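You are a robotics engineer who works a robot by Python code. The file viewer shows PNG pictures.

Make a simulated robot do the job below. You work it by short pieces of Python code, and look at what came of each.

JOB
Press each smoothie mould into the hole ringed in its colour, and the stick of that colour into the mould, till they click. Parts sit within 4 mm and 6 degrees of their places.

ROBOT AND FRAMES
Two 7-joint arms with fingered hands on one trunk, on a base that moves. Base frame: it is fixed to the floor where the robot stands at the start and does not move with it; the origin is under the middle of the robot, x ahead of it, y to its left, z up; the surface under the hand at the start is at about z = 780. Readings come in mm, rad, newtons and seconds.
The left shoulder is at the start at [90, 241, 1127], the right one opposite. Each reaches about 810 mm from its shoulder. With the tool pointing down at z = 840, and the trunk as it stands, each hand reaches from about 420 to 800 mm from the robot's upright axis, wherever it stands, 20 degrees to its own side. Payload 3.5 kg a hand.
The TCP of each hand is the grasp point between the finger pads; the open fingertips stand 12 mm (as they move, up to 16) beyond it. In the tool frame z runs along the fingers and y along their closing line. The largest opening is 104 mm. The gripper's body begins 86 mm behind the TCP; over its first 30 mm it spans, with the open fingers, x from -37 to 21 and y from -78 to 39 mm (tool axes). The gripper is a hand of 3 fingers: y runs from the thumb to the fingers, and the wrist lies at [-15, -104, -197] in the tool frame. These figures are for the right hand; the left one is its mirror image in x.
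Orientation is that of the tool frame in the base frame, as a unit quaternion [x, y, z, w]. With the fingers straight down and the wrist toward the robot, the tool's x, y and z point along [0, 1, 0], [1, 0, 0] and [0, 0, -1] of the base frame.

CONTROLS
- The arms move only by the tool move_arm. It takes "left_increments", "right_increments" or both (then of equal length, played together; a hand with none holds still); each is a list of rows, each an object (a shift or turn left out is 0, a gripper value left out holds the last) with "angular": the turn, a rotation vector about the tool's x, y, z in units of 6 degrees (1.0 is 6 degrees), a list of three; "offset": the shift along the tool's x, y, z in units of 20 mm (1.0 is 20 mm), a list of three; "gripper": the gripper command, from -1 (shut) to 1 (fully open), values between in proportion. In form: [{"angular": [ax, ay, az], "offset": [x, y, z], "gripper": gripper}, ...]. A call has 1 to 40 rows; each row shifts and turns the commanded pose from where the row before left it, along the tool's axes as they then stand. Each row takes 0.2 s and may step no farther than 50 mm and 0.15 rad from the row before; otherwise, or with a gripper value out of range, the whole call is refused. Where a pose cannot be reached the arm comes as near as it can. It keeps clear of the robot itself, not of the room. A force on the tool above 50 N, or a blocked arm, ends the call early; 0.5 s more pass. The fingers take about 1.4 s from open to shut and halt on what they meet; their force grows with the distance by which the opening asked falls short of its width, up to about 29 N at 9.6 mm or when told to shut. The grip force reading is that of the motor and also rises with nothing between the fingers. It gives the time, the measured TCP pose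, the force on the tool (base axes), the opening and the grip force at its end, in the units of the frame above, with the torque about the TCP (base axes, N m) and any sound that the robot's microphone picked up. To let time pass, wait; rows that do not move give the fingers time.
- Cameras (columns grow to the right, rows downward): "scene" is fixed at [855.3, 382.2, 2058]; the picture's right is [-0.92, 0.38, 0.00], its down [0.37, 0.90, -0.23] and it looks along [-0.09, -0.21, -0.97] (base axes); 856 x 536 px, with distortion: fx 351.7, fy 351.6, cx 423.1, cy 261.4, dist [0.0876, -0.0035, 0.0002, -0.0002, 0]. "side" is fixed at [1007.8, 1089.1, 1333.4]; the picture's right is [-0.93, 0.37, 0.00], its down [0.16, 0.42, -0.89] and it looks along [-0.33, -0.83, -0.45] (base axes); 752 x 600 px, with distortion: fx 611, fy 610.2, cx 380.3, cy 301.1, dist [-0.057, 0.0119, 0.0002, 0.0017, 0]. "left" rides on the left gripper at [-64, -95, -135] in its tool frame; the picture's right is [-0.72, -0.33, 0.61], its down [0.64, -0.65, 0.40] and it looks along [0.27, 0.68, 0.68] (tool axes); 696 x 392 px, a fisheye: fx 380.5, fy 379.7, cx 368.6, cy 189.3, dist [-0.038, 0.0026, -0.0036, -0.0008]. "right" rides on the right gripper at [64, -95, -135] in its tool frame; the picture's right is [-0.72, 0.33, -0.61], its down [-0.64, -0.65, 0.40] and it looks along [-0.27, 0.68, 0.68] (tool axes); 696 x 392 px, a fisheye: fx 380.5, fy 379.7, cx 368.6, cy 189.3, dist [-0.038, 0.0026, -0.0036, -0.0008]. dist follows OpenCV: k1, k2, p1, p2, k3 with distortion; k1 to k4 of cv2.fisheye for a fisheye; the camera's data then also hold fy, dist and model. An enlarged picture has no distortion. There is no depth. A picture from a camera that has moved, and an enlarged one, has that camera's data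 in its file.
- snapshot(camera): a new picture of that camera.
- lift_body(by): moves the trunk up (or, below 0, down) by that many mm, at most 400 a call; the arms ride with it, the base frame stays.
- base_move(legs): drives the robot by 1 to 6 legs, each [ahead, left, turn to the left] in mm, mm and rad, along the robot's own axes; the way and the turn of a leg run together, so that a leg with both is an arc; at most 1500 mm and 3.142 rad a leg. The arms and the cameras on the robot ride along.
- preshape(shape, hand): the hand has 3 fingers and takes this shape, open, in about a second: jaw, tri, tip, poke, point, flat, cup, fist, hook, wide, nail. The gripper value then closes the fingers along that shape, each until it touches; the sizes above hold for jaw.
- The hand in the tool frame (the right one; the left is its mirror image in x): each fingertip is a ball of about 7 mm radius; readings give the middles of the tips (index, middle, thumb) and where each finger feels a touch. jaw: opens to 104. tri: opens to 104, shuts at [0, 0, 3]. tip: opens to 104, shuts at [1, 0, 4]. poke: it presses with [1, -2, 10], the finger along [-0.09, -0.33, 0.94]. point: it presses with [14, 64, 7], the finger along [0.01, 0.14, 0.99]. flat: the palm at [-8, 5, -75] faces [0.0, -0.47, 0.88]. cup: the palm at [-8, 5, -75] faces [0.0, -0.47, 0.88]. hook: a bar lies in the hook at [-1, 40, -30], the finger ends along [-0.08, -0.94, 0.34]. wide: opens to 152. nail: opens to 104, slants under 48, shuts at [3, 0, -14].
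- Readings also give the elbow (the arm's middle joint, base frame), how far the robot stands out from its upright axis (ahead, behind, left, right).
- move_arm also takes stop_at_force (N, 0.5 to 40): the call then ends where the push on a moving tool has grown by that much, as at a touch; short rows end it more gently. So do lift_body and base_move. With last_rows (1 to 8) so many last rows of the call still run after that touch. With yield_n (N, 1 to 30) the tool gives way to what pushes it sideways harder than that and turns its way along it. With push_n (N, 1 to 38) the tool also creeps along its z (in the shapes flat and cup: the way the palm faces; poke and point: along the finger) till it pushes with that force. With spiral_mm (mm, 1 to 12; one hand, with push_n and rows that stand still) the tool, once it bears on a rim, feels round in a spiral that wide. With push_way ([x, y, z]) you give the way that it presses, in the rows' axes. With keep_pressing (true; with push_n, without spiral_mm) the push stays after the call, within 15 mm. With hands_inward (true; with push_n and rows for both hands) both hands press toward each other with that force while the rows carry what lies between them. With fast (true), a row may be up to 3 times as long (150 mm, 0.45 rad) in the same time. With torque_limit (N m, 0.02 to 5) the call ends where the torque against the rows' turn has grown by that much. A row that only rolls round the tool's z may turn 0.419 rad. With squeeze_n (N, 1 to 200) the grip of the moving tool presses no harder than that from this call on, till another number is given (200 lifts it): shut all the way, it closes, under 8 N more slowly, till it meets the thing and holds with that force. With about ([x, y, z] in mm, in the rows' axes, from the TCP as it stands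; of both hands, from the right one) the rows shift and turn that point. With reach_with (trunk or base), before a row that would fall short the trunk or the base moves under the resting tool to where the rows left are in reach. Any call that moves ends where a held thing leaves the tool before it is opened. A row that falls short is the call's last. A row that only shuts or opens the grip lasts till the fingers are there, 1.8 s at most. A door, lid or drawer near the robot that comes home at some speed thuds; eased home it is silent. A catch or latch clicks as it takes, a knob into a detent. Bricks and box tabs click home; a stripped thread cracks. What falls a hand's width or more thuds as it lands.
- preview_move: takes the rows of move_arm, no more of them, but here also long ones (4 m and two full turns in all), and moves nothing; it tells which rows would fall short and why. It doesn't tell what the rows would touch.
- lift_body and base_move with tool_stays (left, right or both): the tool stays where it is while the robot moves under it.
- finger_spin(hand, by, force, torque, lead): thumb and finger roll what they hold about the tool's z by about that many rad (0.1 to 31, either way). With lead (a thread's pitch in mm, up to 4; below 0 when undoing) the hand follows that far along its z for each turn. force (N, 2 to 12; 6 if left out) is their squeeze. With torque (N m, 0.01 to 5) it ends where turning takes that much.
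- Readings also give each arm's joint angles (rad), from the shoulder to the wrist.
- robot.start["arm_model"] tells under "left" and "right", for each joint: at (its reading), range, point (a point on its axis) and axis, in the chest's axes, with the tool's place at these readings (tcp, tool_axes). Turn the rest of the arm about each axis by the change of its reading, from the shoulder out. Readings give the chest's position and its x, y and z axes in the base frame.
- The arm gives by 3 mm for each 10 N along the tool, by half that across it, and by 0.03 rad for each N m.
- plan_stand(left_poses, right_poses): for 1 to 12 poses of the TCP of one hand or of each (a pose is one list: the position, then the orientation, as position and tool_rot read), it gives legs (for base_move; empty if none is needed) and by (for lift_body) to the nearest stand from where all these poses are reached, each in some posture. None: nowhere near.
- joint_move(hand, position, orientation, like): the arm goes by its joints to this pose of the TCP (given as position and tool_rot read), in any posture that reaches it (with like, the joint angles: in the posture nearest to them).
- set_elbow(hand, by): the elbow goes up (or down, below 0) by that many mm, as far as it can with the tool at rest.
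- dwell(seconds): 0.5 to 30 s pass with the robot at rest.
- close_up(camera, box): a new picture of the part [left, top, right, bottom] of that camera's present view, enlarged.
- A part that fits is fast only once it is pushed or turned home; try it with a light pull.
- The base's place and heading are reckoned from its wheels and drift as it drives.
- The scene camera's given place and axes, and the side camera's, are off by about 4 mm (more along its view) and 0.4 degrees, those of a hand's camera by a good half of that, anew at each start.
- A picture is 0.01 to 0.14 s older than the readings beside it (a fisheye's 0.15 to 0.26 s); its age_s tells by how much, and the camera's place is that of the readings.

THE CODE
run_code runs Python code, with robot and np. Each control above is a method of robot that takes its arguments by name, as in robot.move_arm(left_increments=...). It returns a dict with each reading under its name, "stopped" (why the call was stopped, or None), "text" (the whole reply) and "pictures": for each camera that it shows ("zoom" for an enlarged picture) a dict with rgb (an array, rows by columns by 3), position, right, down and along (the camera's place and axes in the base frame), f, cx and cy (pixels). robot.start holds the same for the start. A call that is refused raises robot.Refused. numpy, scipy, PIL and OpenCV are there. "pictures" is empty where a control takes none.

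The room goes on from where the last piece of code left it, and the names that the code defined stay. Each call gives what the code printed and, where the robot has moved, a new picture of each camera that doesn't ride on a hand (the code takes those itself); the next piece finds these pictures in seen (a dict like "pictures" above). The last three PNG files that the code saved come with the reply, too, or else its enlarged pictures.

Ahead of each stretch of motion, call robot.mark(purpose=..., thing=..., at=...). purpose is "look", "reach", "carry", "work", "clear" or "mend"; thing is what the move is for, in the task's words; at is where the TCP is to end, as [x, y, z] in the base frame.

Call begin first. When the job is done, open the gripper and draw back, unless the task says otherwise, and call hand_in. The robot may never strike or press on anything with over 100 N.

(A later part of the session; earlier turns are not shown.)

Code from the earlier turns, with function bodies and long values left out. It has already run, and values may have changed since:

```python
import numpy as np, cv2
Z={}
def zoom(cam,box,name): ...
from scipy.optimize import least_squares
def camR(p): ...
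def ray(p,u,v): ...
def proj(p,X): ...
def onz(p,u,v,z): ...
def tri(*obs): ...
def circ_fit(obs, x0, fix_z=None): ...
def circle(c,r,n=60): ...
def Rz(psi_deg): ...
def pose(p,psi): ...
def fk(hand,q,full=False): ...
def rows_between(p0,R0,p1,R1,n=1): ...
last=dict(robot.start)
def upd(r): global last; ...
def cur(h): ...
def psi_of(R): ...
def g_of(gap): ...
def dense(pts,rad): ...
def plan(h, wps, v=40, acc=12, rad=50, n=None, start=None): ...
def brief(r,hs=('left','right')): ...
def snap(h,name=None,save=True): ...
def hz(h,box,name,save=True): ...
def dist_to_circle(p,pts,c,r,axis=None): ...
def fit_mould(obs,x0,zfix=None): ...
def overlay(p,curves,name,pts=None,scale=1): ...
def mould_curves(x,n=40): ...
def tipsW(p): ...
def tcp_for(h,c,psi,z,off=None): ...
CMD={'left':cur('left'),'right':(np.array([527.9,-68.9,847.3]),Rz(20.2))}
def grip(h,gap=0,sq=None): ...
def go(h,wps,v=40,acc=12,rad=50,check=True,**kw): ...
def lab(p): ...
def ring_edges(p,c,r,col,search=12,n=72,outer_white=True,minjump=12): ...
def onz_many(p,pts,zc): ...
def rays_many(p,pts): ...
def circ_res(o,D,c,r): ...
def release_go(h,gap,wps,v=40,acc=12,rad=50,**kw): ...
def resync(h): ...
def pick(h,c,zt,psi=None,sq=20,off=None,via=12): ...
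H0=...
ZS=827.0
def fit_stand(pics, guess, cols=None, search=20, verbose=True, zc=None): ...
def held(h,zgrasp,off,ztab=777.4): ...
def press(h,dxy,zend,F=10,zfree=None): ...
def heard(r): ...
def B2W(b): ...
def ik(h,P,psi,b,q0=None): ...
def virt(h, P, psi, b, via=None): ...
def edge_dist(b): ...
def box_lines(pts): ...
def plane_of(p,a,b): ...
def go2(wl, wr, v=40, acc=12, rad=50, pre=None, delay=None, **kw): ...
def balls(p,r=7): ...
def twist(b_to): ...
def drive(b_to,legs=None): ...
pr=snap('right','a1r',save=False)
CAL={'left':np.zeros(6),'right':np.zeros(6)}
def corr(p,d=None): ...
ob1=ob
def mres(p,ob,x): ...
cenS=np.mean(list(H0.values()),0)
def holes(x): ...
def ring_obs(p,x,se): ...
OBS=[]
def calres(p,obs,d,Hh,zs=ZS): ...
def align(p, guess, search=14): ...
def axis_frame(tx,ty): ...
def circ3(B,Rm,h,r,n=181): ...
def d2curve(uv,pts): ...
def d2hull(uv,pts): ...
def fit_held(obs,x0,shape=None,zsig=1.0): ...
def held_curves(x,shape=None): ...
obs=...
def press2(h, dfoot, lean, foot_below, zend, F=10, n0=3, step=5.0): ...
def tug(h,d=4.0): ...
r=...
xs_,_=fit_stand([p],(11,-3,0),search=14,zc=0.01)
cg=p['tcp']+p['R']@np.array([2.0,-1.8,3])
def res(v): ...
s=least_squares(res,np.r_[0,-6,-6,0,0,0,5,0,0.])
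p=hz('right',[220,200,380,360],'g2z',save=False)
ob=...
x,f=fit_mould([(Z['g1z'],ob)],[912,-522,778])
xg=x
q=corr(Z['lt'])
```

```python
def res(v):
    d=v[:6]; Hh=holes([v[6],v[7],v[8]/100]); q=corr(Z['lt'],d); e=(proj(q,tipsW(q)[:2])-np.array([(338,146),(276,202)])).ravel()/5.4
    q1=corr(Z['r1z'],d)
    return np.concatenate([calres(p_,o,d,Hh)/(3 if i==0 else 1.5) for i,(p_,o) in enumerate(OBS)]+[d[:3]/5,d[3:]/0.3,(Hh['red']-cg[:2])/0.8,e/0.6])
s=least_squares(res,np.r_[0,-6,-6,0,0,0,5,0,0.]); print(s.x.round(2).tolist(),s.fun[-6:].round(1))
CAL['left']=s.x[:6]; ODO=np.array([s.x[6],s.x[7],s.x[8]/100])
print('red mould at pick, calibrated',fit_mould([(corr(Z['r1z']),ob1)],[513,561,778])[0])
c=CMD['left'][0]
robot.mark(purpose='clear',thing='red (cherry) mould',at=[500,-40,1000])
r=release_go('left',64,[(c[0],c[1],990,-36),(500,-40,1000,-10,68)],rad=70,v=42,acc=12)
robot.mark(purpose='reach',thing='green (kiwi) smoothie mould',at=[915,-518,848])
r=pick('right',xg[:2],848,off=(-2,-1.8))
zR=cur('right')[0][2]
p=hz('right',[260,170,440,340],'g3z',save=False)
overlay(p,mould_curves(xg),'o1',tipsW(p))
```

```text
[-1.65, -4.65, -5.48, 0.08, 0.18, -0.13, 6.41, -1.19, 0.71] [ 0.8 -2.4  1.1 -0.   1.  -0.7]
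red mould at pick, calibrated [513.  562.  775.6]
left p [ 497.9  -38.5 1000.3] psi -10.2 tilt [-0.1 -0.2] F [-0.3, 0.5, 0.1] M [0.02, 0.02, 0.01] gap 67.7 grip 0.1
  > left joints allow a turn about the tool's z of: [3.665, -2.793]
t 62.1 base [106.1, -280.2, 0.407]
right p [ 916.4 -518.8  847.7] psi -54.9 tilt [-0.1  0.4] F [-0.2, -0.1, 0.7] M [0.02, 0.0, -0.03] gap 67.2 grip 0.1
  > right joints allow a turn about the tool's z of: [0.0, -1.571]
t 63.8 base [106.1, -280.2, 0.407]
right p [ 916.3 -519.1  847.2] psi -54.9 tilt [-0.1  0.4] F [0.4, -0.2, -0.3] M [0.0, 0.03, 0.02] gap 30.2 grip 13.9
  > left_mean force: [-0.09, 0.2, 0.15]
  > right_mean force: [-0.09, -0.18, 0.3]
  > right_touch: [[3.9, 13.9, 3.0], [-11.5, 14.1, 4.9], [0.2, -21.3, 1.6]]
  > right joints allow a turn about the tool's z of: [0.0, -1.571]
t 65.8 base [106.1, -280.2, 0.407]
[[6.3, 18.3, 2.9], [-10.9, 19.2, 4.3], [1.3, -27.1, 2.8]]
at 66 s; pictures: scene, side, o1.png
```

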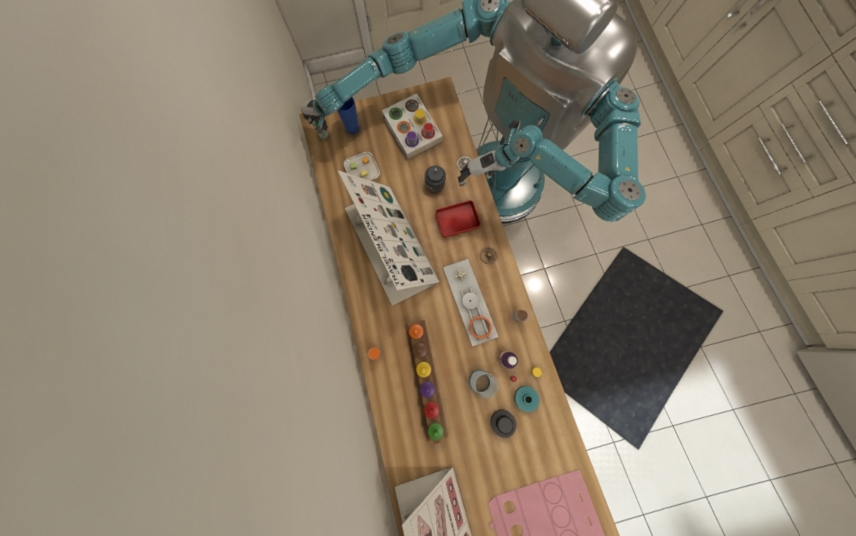

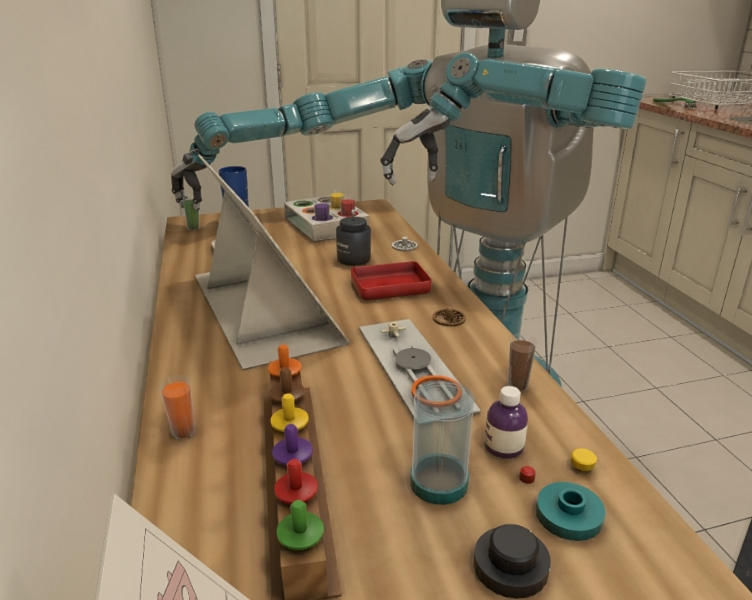

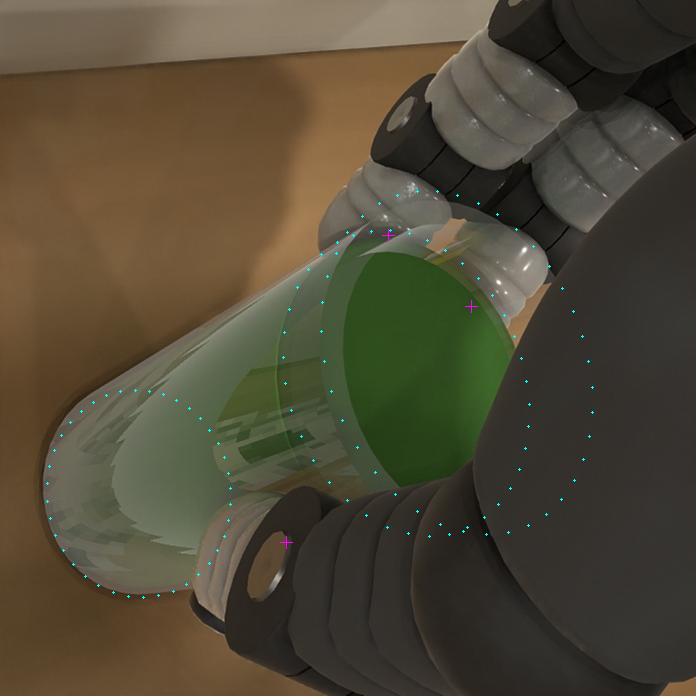

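```python
Hh=holes(ODO); g=tcp_for('right',Hh['green'],10,912,(-2.2,-2.8))
robot.mark(purpose='carry',thing='green (kiwi) smoothie mould',at=[g[0],g[1],853])
resync('right'); c=CMD['right'][0]
r=go('right',[(c[0]-3,c[1]+3,1010,-50),(790,-440,1025,-25),(g[0],g[1],985,10),g],rad=55,v=36,acc=9)
p=hz('right',[150,120,440,390],'g4z',save=False)
xs,Hh=fit_stand([p],ODO); xm=held('right',zR,(-2.2,-2.8)); print(Hh['green'],xm)
p=hz('right',[250,170,440,350],'g5z',save=False)
overlay(p,mould_curves(xm)+[circle((*Hh['green'],xs[3]),27.8)],'o1')
zoom('side',[275,155,365,240],'side1')
```

```text
right p [ 630.3 -468.4  913.5] psi 10.1 tilt [-0.1  0.2] F [0.4, 1.1, -0.2] M [-0.01, -0.01, -0.03] gap 25.7 grip 19.8
  > right_touch: [[4.2, 13.6, 3.7], [-11.6, 15.3, 4.4], [-2.1, -21.0, 3.4]]
  > right joints allow a turn about the tool's z of: [0.873, -4.014]
t 70.0 base [106.1, -280.2, 0.407]
stand fit [1.22, -0.048, 0.006, 826.007] {'brown': 35, 'yellow': 27, 'orange': 72, 'purple': 23, 'green': 53} med res 0.06
[ 620.5 -469.9] [ 627.9 -471.1  843.7]
at 70 s; pictures: scene, side, o1.png, side1.png
```

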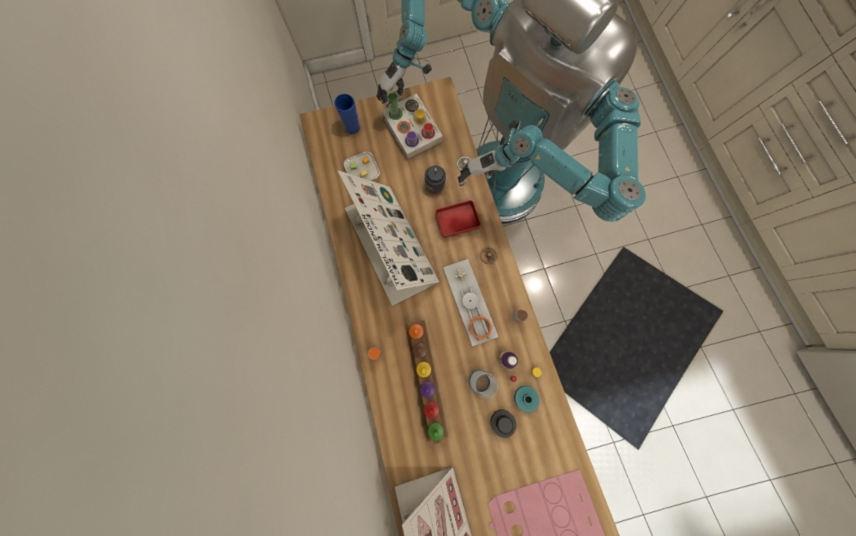

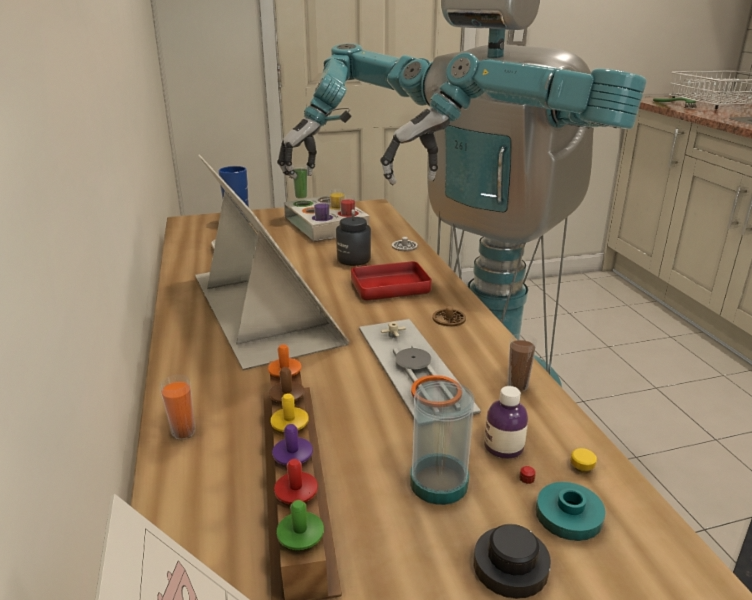

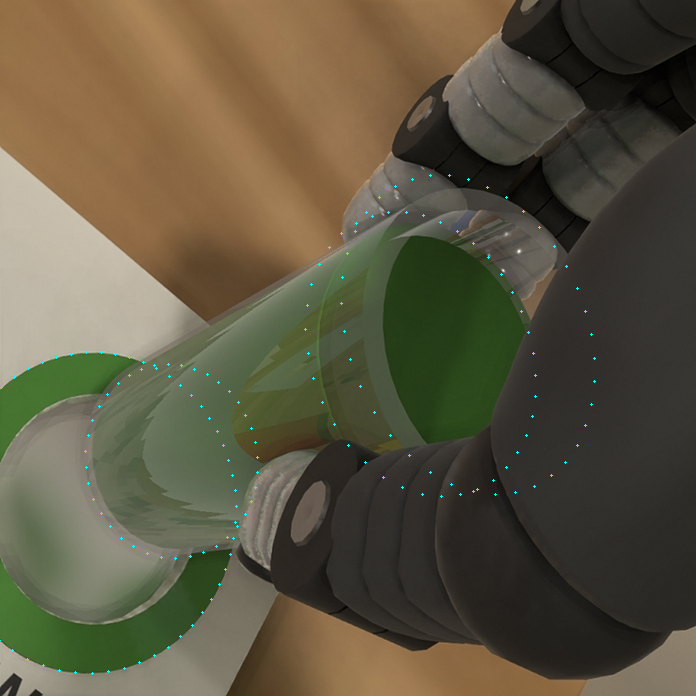

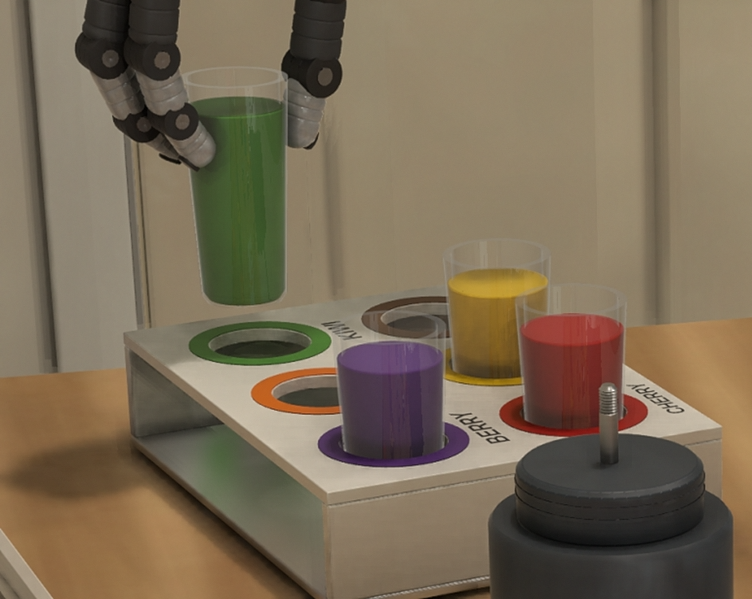

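```python
MS2={'bot':(0,15.9),'liq':(72,18.8),'rim':(82.5,20.4)}
qs,xa=align(Z['side1'],(-3,-11,0)); qh,xc=align(Z['g4z'],(1,0,0)); print(xa,xc)
def align_like(p,x):
    c,s=np.cos(-x[2]),np.sin(-x[2]); A=np.array([[c,-s,0],[s,c,0],[0,0,1]]); C=np.array([*cenS,ZS]); q=dict(p); q.pop('raw',None)
    q['position']=C+A@(np.array(p['position'])-C-np.array([x[0],x[1],x[3]-ZS]))
    for kk in ('right','down','along'): q[kk]=A@np.array(p[kk])
    return q
qh=align_like(Z['g5z'],xc)
obs=[(qs,{'sil':[(194,200),(198,250),(201,285),(287,160),(287,220),(287,280)],'bot':[(244,306),(215,302),(275,301)],'rim':[(236,67),(205,70),(268,71)],'liq':[(238,97),(210,100),(268,101),(238,119)]}),
     (qh,{'bot':[(89,455),(100,505),(130,537),(175,550),(100,398)],'sil':[(200,325),(300,267),(225,547)],'rim':[(460,188),(520,208),(400,212),(364,310),(375,385)],'liq':[(319,330),(330,400),(480,250),(520,305)]})]
x,f=fit_held(obs,[*H0['green'],848,0,0],MS2,zsig=3); print(x,'hole',H0['green']); print(f)
overlay(qs,held_curves(x,MS2),'o1'); overlay(qh,held_curves(x,MS2),'o3')
```

```text
[ -3.1 -10.5  -0.  825. ] [  1.2  -0.    0.  826. ]
[ 624.2 -469.   847.9    0.6   -2.7] hole (618.9, -470.1)
[-2.1 -0.9 -0.1  2.   1.5  0.9  1.  -0.1  1.1  0.5  0.2 -0.2 -0.2 -0.6 -0.8  0.8 -1.5 -1.  -0.9 -0.2 -0.4  0.3 -0.1  0.6  0.1  0.9 -0.6 -0.5 -0.1
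  0.4  0.3  0.7  0.7 -0. ]
at 70 s; pictures: o1.png, o3.png
```

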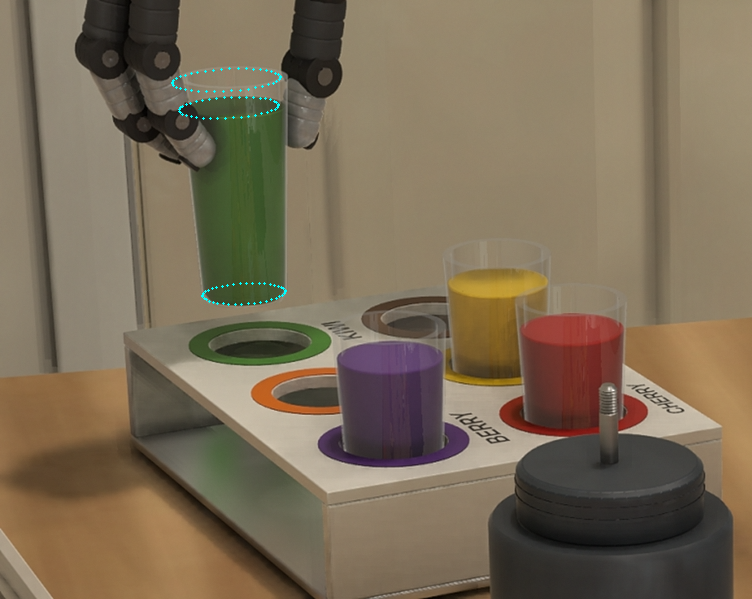

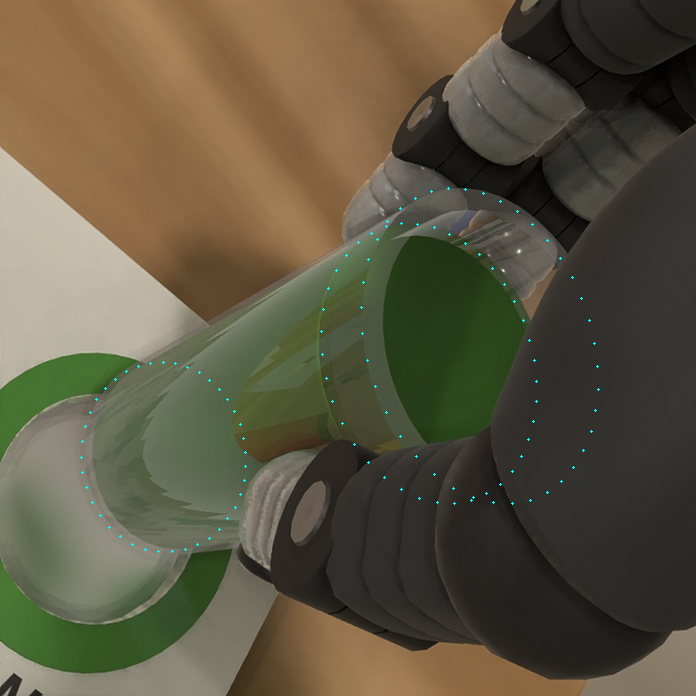

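```python
robot.mark(purpose='work',thing='green (kiwi) mould into the kiwi hole',at=[624,-468,853])
r=press2('right',(-5.4,-1.0),(0,-1.5),66,843)
if heard(r): r=tug('right',4.0)
zoom('side',[275,165,365,250],'side1')
```

```text
STOPPED: stopped in row 16 (right hand): the force on the tool changed by as much as was asked; the commanded pose now lies on the row's line, as far along as the tool got
right p [ 624.1 -468.1  851.7] psi 10.1 tilt [-0.1 -1.1] F [0.1, -0.2, 2.0] M [0.0, 0.03, 0.01] gap 25.9 grip 20.5
  > right_touch: [[4.3, 13.8, 3.8], [-11.0, 15.9, 3.4], [-1.0, -20.9, 3.2]]
  > right joints allow a turn about the tool's z of: [1.745, -0.524]
  > heard: snap
  > stopped in row 16 (right hand): the force on the tool changed by as much as was asked; the commanded pose now lies on the row's line, as far along as the tool got
t 73.8 base [106.1, -280.2, 0.407]
right p [ 623.7 -467.4  853.1] psi 10.1 tilt [-0.2 -1.2] F [0.0, 0.9, -6.2] M [0.03, -0.04, 0.02] gap 26.2 grip 20.1
  > left_mean force: [0.17, 0.04, -0.46]
  > right_mean force: [1.41, 1.08, -6.44]
  > right_touch: [[3.7, 15.3, 4.5], [-11.0, 15.8, 4.3], [-0.8, -21.2, 1.7]]
  > right joints allow a turn about the tool's z of: [0.873, -0.524]
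t 74.9 base [106.1, -280.2, 0.407]
rose 1.4
at 75 s; pictures: scene, side, side1.png
```

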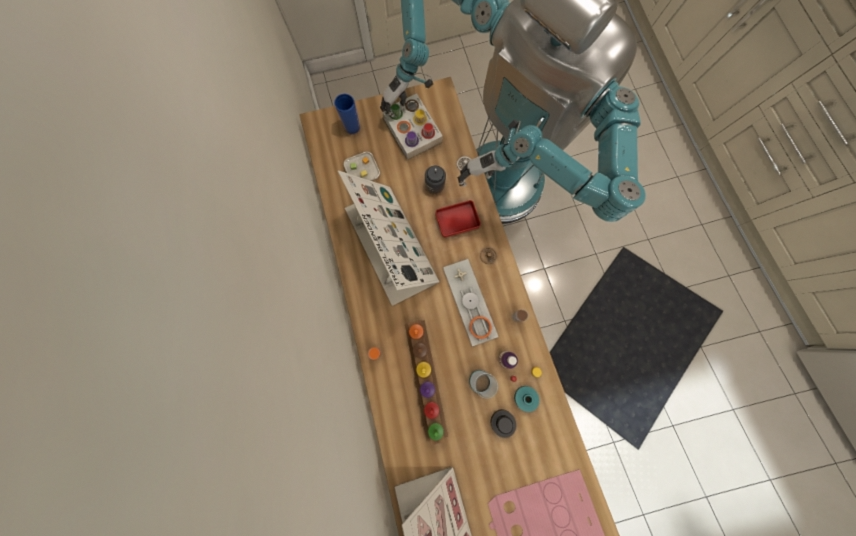

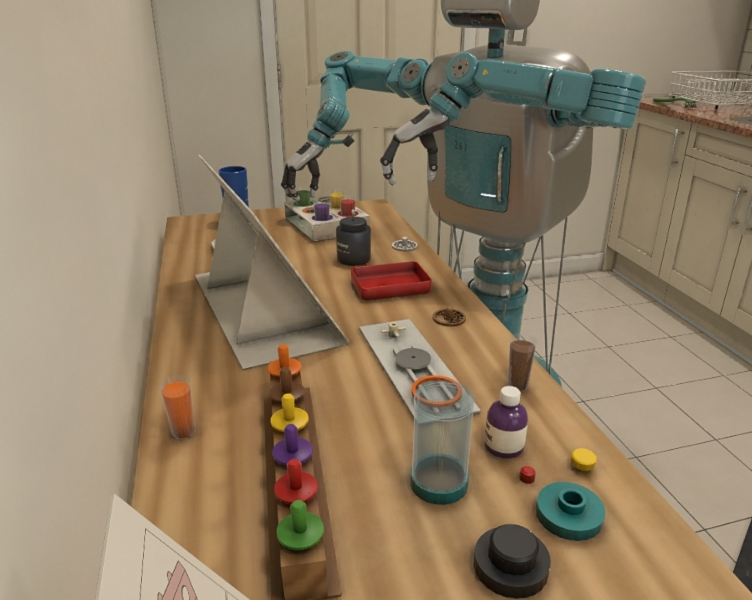

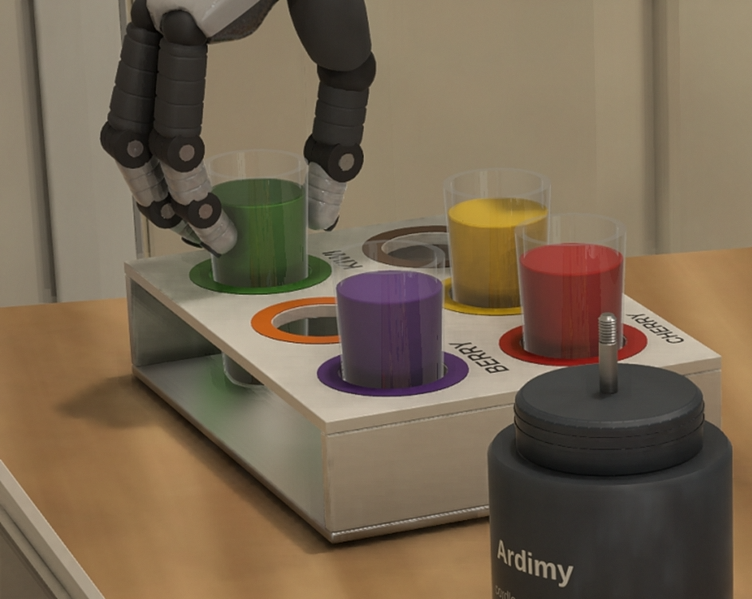

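```python
def rob(x,y,z,psi,gap=None,b=None):
    b=b or last['robot x, y, heading']; Rb,tb=B2W(b); P=Rb@np.array([x,y,z])+tb; return (P[0],P[1],P[2],psi+np.degrees(b[2]),gap)
bB1=(115,335,0.45); bB2=(172,330,-0.62)
print(edge_dist(bB1),edge_dist(bB2))
print('brown',ik('right',(514,427,848),45,bB1),ik('right',(514,427,1000),45,bB1))
for ps in (-35,-10,20): print('orange',ps,ik('left',(1019,353,848),ps,bB2),ik('left',(1019,353,990),ps,bB2))
c=CMD['right'][0]
robot.mark(purpose='clear',thing='green (kiwi) mould',at=list(rob(420,-150,1000,15)[:3]))
r=go2([rob(440,270,1000,-5)],[(c[0],c[1],985,10),rob(420,-150,1000,15,68)],pre={'right':64},rad=60,delay={'left':3})
robot.mark(purpose='reach',thing='brown (cocoa) smoothie mould',at=[514,427,848])
r=drive(bB1)
pr=snap('right','b1r',save=False)
overlay(pr,mould_curves((514,427,777.4),20),'o1',scale=2)
```

```text
320.9971675270533 263.7900039962981
brown (0.0, [1.02, 0.66, -1.18, 2.45, 0.49, -1.67, 1.11], array([548.,  94., 961.])) (0.9, [1.55, 0.6, -1.03, 2.46, 1.11, -1.86, 1.29], array([ 601.,  136., 1084.]))
orange -35 (0.0, [1.33, 0.8, -0.81, 0.71, 1.19, -0.98, -0.25], array([ 676.,  513., 1048.])) (0.0, [1.61, 0.82, -0.82, 0.75, 1.13, -1.27, -0.2], array([ 686.,  511., 1112.]))
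orange -10 (0.0, [1.32, 0.83, -0.94, 0.92, 0.87, -1.03, 0.51], array([ 674.,  522., 1046.])) (0.0, [1.59, 0.84, -0.92, 0.94, 0.89, -1.32, 0.42], array([ 685.,  517., 1106.]))
orange 20 (0.0, [1.39, 0.71, -1.02, 0.83, 0.6, -1.26, 1.09], array([ 679.,  481., 1051.])) (0.0, [1.66, 0.72, -1.01, 0.86, 0.64, -1.51, 0.96], array([ 689.,  479., 1115.]))
PREVIEW: right hand would fall short: row 10 (row 10: joint 4 at its end (1 is at the shoulder); short by 30.0 mm and 0.07 rad; another posture of the arm reaches the last pose; with reach_with the robot looks for a place from which the rows are in reach)
left fingertips at the last pose, as now bent (base frame): [[442.0, 151.0, 996.0], [437.0, 168.0, 996.0], [362.0, 131.0, 997.0]]
right fingertips at the last pose, as now bent (base frame): [[560.0, -237.0, 1000.0], [573.0, -250.0, 999.0], [529.0, -269.0, 1001.0]]
Traceback (most recent call last):
  File "code47", line 10, in <module>
    r=go2([rob(440,270,1000,-5)],[(c[0],c[1],985,10),rob(420,-150,1000,15,68)],pre={'right':64},rad=60,delay={'left':3})
  File "code31", line 16, in go2
    if not t.startswith('every row is in reach'): print('PREVIEW:',t); raise RuntimeError('preview')
                                                                       ^^^^^^^^^^^^^^^^^^^^^^^^^^^^^
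RuntimeError: preview
at 75 s; pictures: scene, side
```

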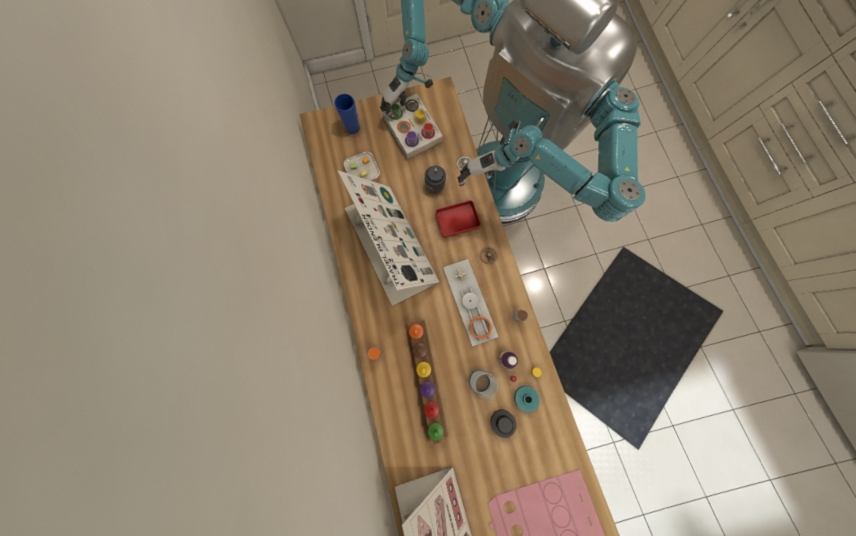

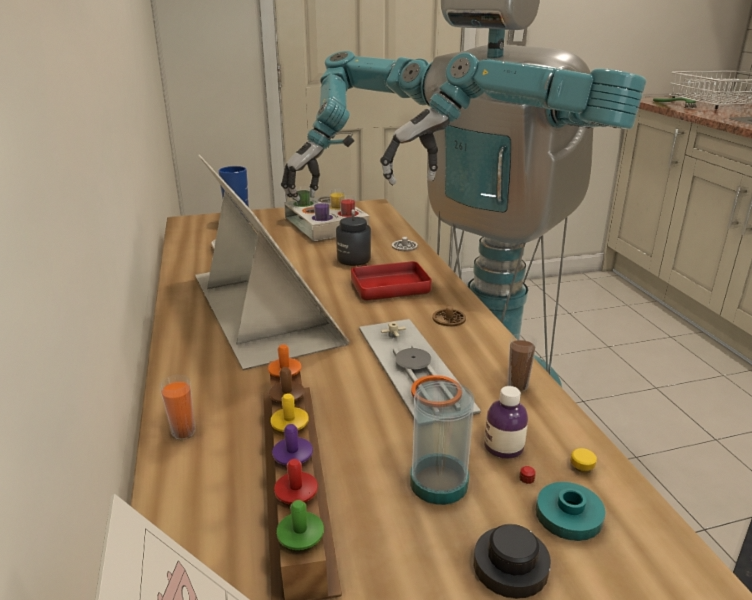

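```python
bB1=(60,360,0.30)
print('brown',ik('right',(514,427,848),40,bB1),ik('right',(514,427,1000),40,bB1))
c=CMD['right'][0]
robot.mark(purpose='clear',thing='green (kiwi) mould',at=list(rob(490,-190,1000,15)[:3]))
r=go2([rob(470,260,1000,-5)],[(c[0]+3,c[1],985,12),rob(490,-190,1000,15,68)],pre={'right':64},rad=60,delay={'left':3})
robot.mark(purpose='reach',thing='brown (cocoa) smoothie mould',at=[514,427,848])
r=drive(bB1)
pr=snap('right','b1r',save=False)
overlay(pr,mould_curves((514,427,777.4),20),'o1',scale=2)
```

```text
brown (0.0, [1.1, 0.6, -1.17, 2.24, 0.57, -1.53, 0.98], array([467.,  79., 972.])) (0.0, [1.51, 0.54, -1.02, 2.25, 1.03, -1.76, 1.06], array([ 512.,  107., 1072.]))
left p [431.  148.4 999.4] psi 18.2 tilt [ 0.1 -0.3] F [0.2, -0.5, 0.0] M [0.01, -0.04, -0.01] gap 67.7 grip 0.0
right p [ 629.7 -261.9 1005.3] psi 38.3 tilt [0.1 0.6] F [0.4, 0.7, -0.4] M [-0.03, -0.01, 0.0] gap 67.2 grip 0.2
  > left joints allow a turn about the tool's z of: [3.665, -2.094]
  > right joints allow a turn about the tool's z of: [2.618, -3.665]
t 80.2 base [106.1, -280.2, 0.407]
left p [451.9 737.9 999.1] psi 11.3 tilt [ 0.1 -0.4] F [0.6, -1.0, 0.4] M [0.02, 0.0, 0.0] gap 67.7 grip 0.0
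right p [ 597.5  310.4 1004. ] psi 31.3 tilt [0.2 0.6] F [-0.7, -0.1, 0.0] M [0.01, -0.02, -0.01] gap 67.2 grip 0.0
t 83.8 base [75.3, 355.8, 0.288]
at 84 s; pictures: scene, side, o1.png
```

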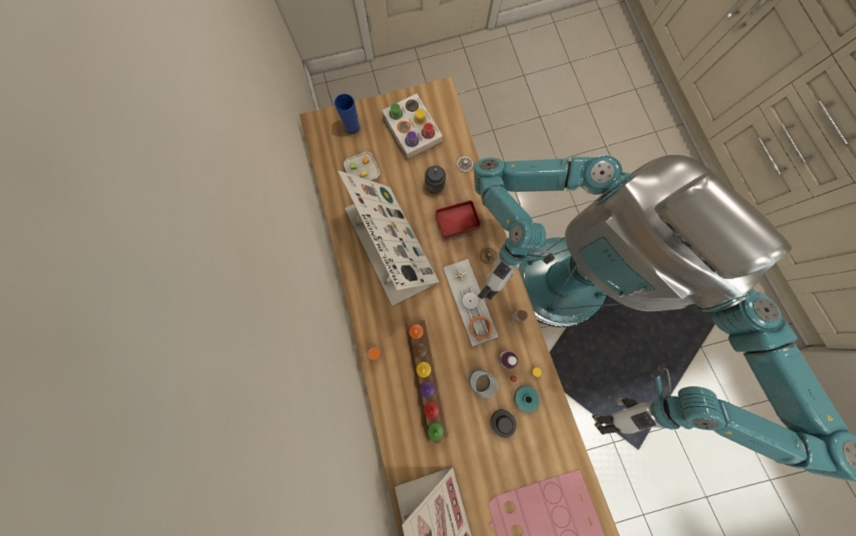

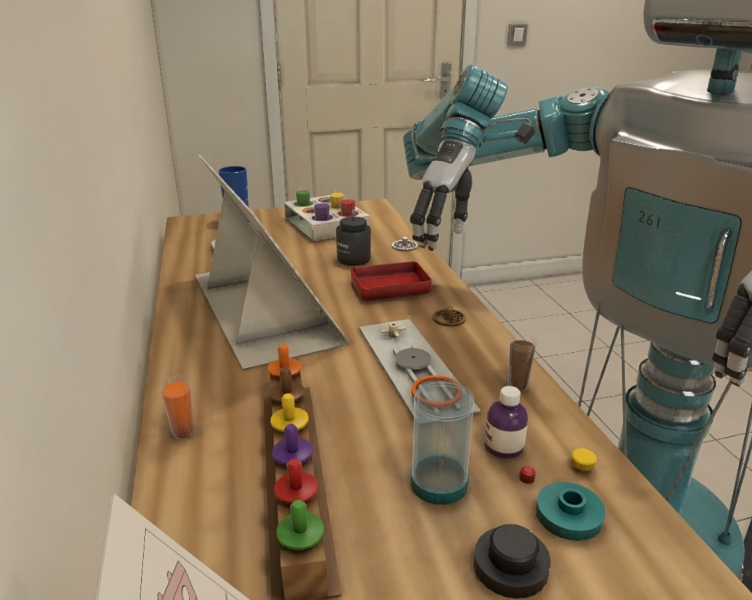

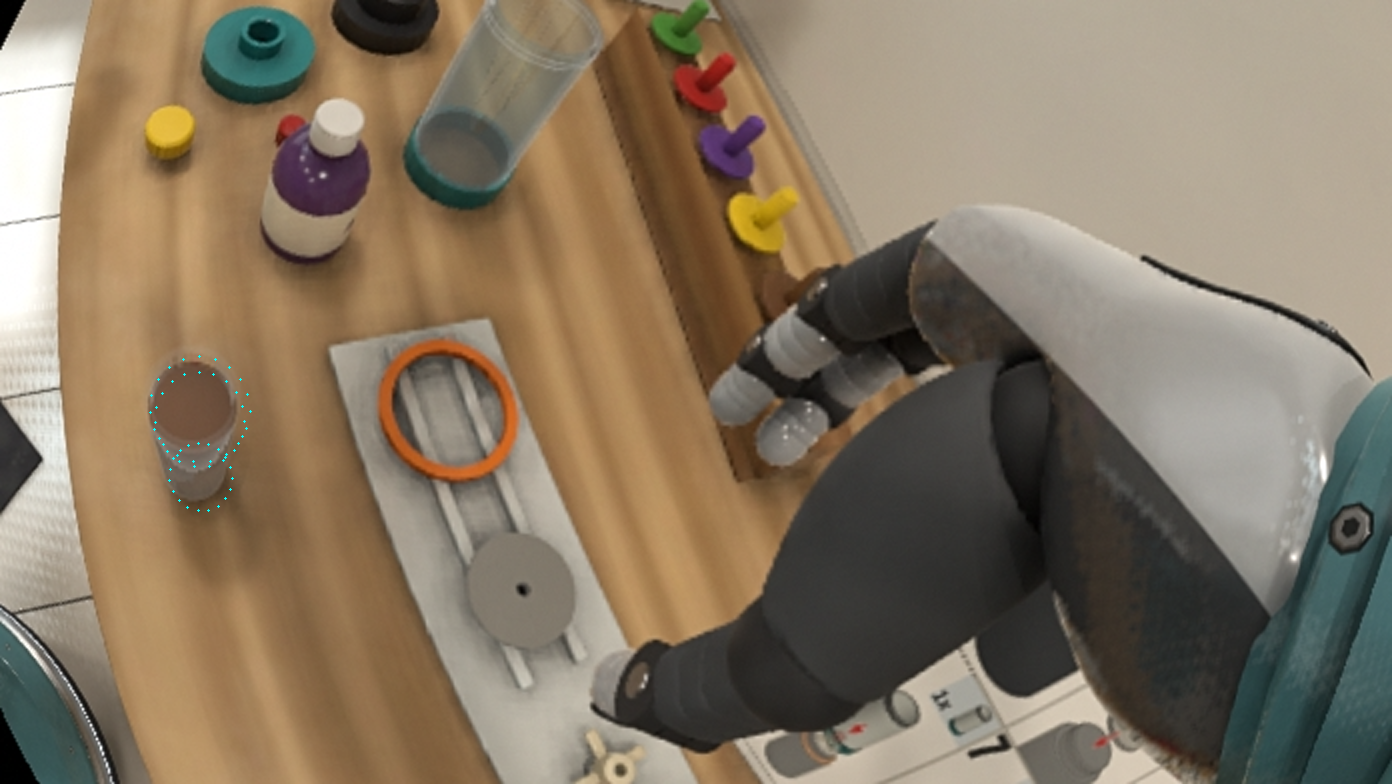

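```python
xb=onz(pr,193/2,404/2,851); print(xb)
g=tcp_for('right',xb,38,908,(-2,-1.8))
r=go('right',[(g[0],g[1],965,38),g],rad=45,v=36)
p=hz('right',[220,200,380,360],'b1z',save=False)
overlay(p,mould_curves((xb[0],xb[1],777.4)),'o1',tipsW(p))
```

```text
[513.1 433.  851. ]
right p [512.9 440.1 909.4] psi 37.8 tilt [0.4 0.6] F [0.2, 0.4, 0.2] M [0.01, 0.0, -0.01] gap 67.2 grip 0.1
  > right joints allow a turn about the tool's z of: [1.745, -4.014]
t 85.9 base [75.3, 356.2, 0.288]
at 86 s; pictures: scene, side, o1.png
```

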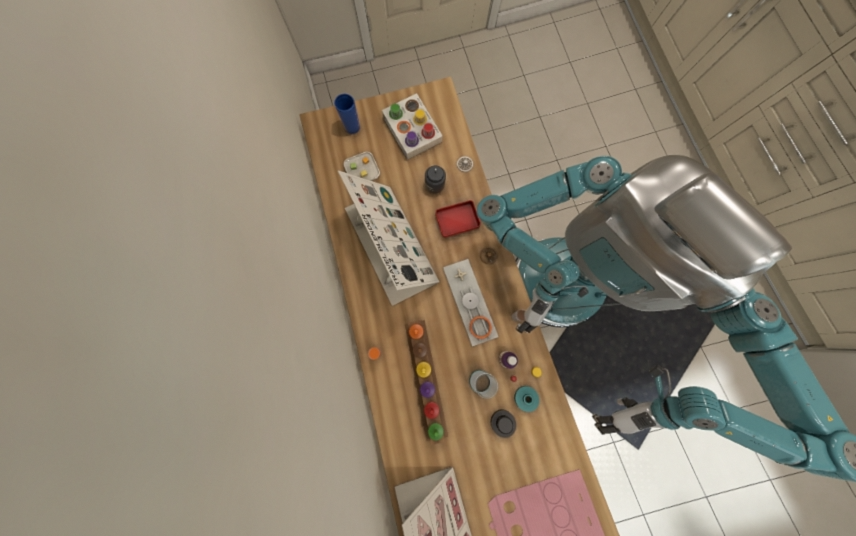

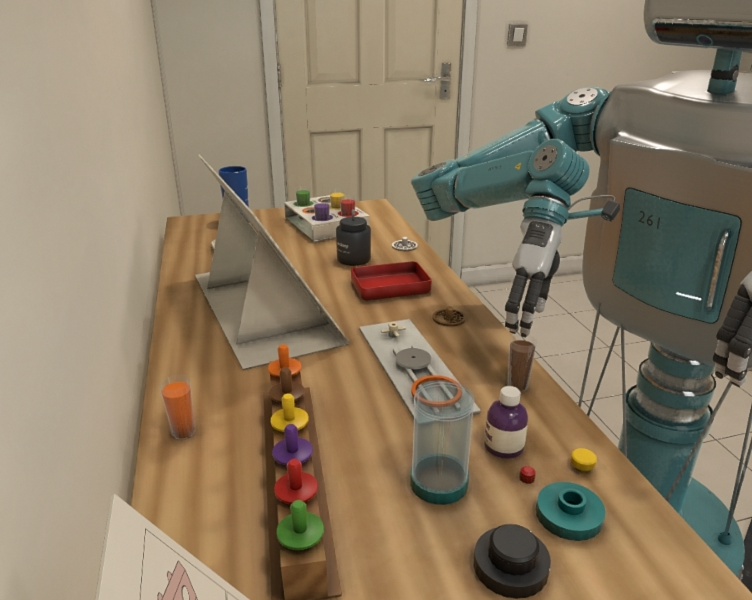

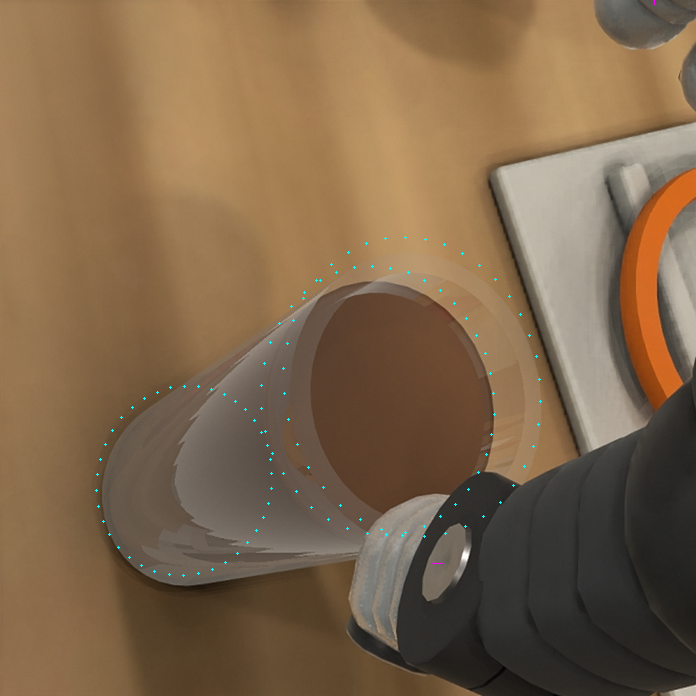

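```python
ob={'liq':[(335,288),(370,281),(440,305),(480,350),(495,410),(485,468),(266,395),(283,470)],'bot':[(102,495),(114,542),(145,574),(188,586),(113,450)],'rim':[(410,251),(475,274),(520,328),(541,400),(350,266)]}
x,f=fit_mould([(p,ob)],[513,431,778]); print(x,f)
def resync(h,rot=False):
    p,R=cur(h); CMD[h]=(p,R if rot else CMD[h][1])
resync('right',True)
robot.mark(purpose='reach',thing='brown (cocoa) smoothie mould',at=[x[0],x[1],848])
r=pick('right',x[:2],848,off=(-2,-2.2)); zR=cur('right')[0][2]
p=hz('right',[260,170,440,340],'b3z',save=False)
overlay(p,mould_curves(x),'o1',tipsW(p))
zoom('scene',[330,160,450,320],'sign1'); zoom('side',[180,140,360,380],'sign2')
```

```text
[514.9 431.1 774. ] [ 0.7 -0.8 -2.   0.9  0.1 -1.6  0.3 -3.4  0.1  0.2  0.6  2.4 -0.7  0.7  0.3 -0.9  0.4  1.6]
right p [515.3 433.2 847.8] psi 38.0 tilt [-0.3  0.1] F [-0.1, -0.7, -0.2] M [0.02, -0.02, 0.0] gap 67.2 grip 0.1
  > right joints allow a turn about the tool's z of: [1.745, -4.014]
t 87.4 base [75.3, 356.2, 0.288]
right p [515.2 433.2 847.7] psi 37.9 tilt [-0.4  0.2] F [-0.3, -0.1, -1.1] M [-0.01, 0.01, -0.02] gap 32.2 grip 14.4
  > left_mean force: [0.03, -0.06, 0.14]
  > right_mean force: [0.01, 0.05, 0.07]
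  > right_touch: [[4.5, 15.7, 3.5], [-9.9, 16.2, 2.8], [-2.3, -20.7, 2.2]]
  > right joints allow a turn about the tool's z of: [1.745, -4.014]
t 89.4 base [75.4, 356.2, 0.288]
[[6.3, 19.0, 4.1], [-11.0, 21.6, 2.8], [0.1, -24.7, 1.6]]
at 89 s; pictures: scene, side, o1.png, sign1.png, sign2.png
```

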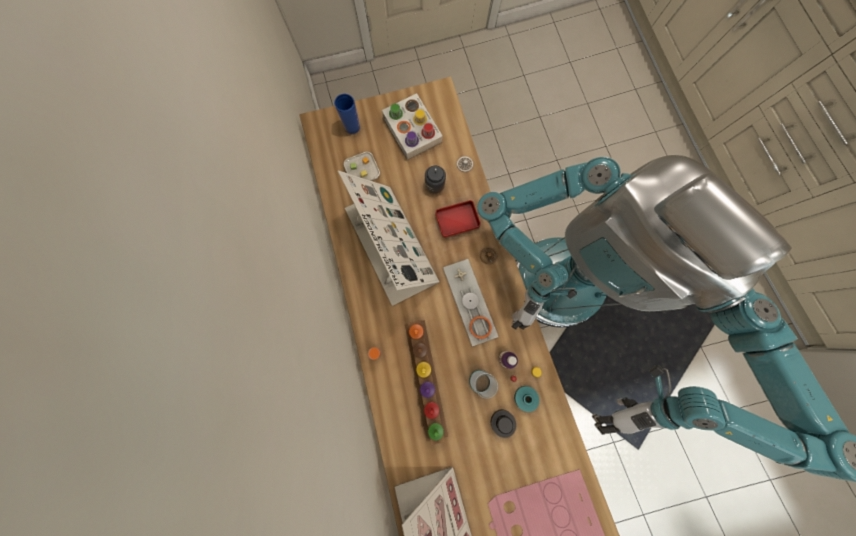

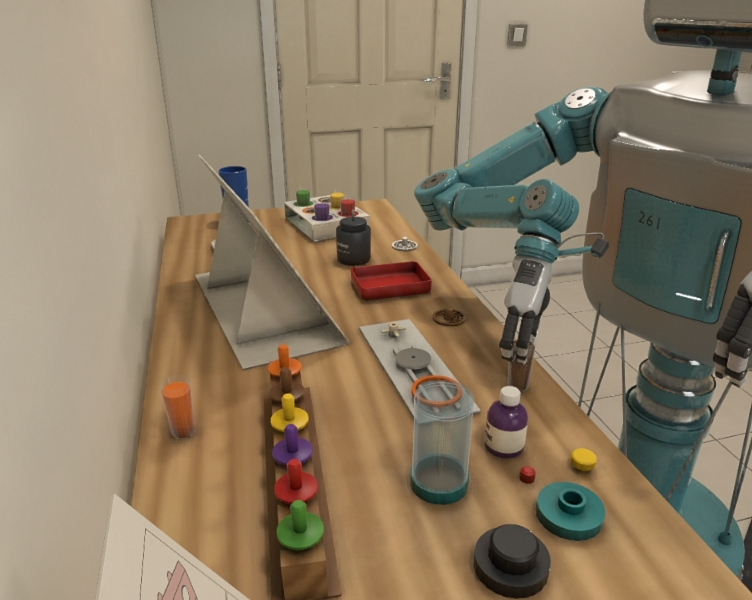

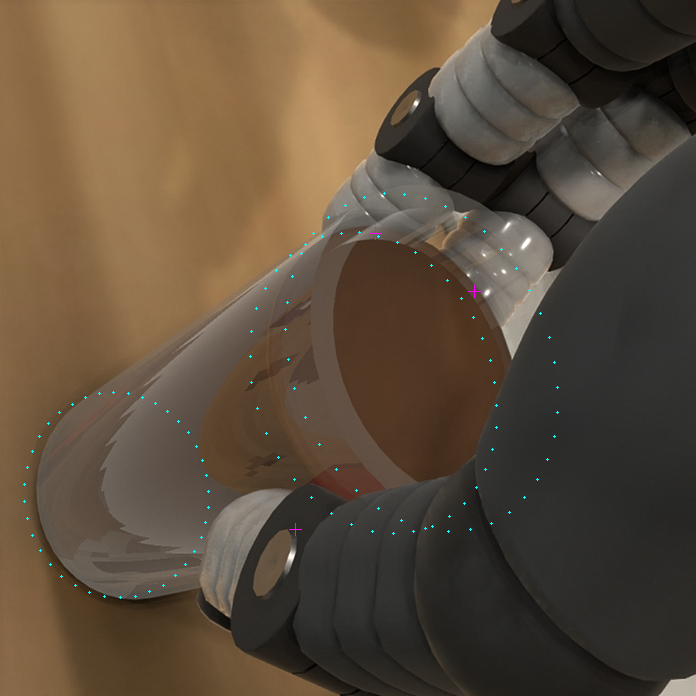

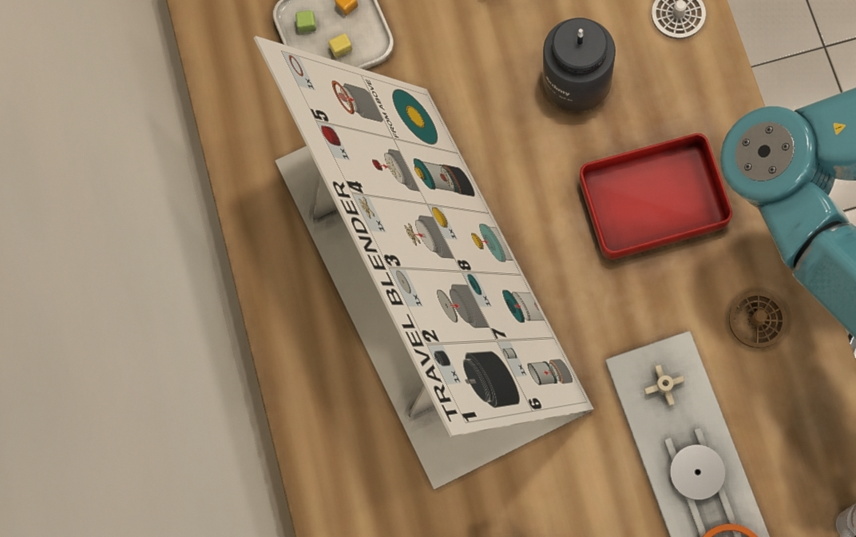

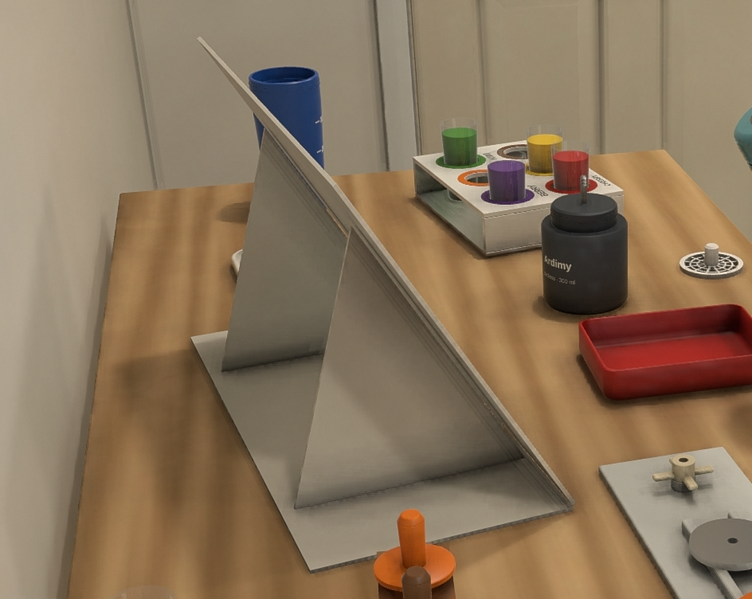

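```python
print('sign corner',tri((Z['sign1'],450,435),(Z['sign2'],331,178)))
bB2=(170,320,-0.75)
print(ik('left',(1019,353,848),-55,bB2),ik('left',(1019,353,990),-55,bB2))
resync('right'); resync('left',True); c=CMD['right'][0]
robot.mark(purpose='carry',thing='brown (cocoa) smoothie mould',at=list(rob(490,-190,1000,20)[:3]))
r=go2([rob(420,440,1000,-12,62)],[(c[0],c[1],975,38),rob(490,-190,1000,20)],rad=60,v=36,acc=9)
robot.mark(purpose='reach',thing='orange (mango) smoothie mould',at=[1019,353,848])
r=drive(bB2)
pl=corr(snap('left','o1l',save=False))
ST={'orange':(860.3,334.7),'brown':(872.4,395.2),'yellow':(883.6,455.7),'purple':(895.3,516.1),'red':(907.1,576.8),'green':(918.8,638.1)}
overlay(pl,mould_curves((1019,353,777.4),20)+[circle((v[0]+3.5,v[1]+7.5,846),24,30) for v in ST.values()],'o1',scale=2)
```

```text
sign corner (array([ 867.5,  210.9, 1047.5]), [0.9, 0.9])
(0.0, [1.29, 0.92, -0.59, 0.5, 1.4, -1.14, -0.88], array([ 693.,  476., 1059.])) (0.0, [1.63, 0.96, -0.69, 0.55, 1.29, -1.39, -0.74], array([ 701.,  478., 1123.]))
left p [ 353.2  897.1 1000. ] psi 4.5 tilt [0. 0.] F [0.7, 0.4, -0.2] M [0.03, 0.03, -0.01] gap 63.3 grip 0.0
right p [599.8 311.4 999.9] psi 36.4 tilt [-0.1 -0.1] F [-0.1, -0.2, -1.5] M [0.01, -0.01, 0.01] gap 30.0 grip 20.0
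  > right_touch: [[3.0, 15.3, 3.9], [-10.0, 15.8, 3.6], [-0.7, -21.3, 1.6]]
  > left joints allow a turn about the tool's z of: [3.142, -1.396]
  > right joints allow a turn about the tool's z of: [2.618, -3.491]
t 92.1 base [75.3, 356.2, 0.288]
left p [777.8 345.5 999.1] psi -55.7 tilt [ 0.  -0.1] F [-0.3, -0.3, -0.1] M [0.0, -0.02, 0.0] gap 63.1 grip 0.0
right p [ 391.8 -159.4  999.6] psi -23.8 tilt [-0.2 -0. ] F [-0.7, -0.1, -1.0] M [-0.02, 0.0, 0.0] gap 30.1 grip 19.6
  > right_touch: [[4.2, 15.0, 4.0], [-10.0, 17.2, 3.1], [-2.2, -20.4, 1.9]]
t 95.3 base [169.2, 316.5, -0.768]
at 95 s; pictures: scene, side, o1.png
```

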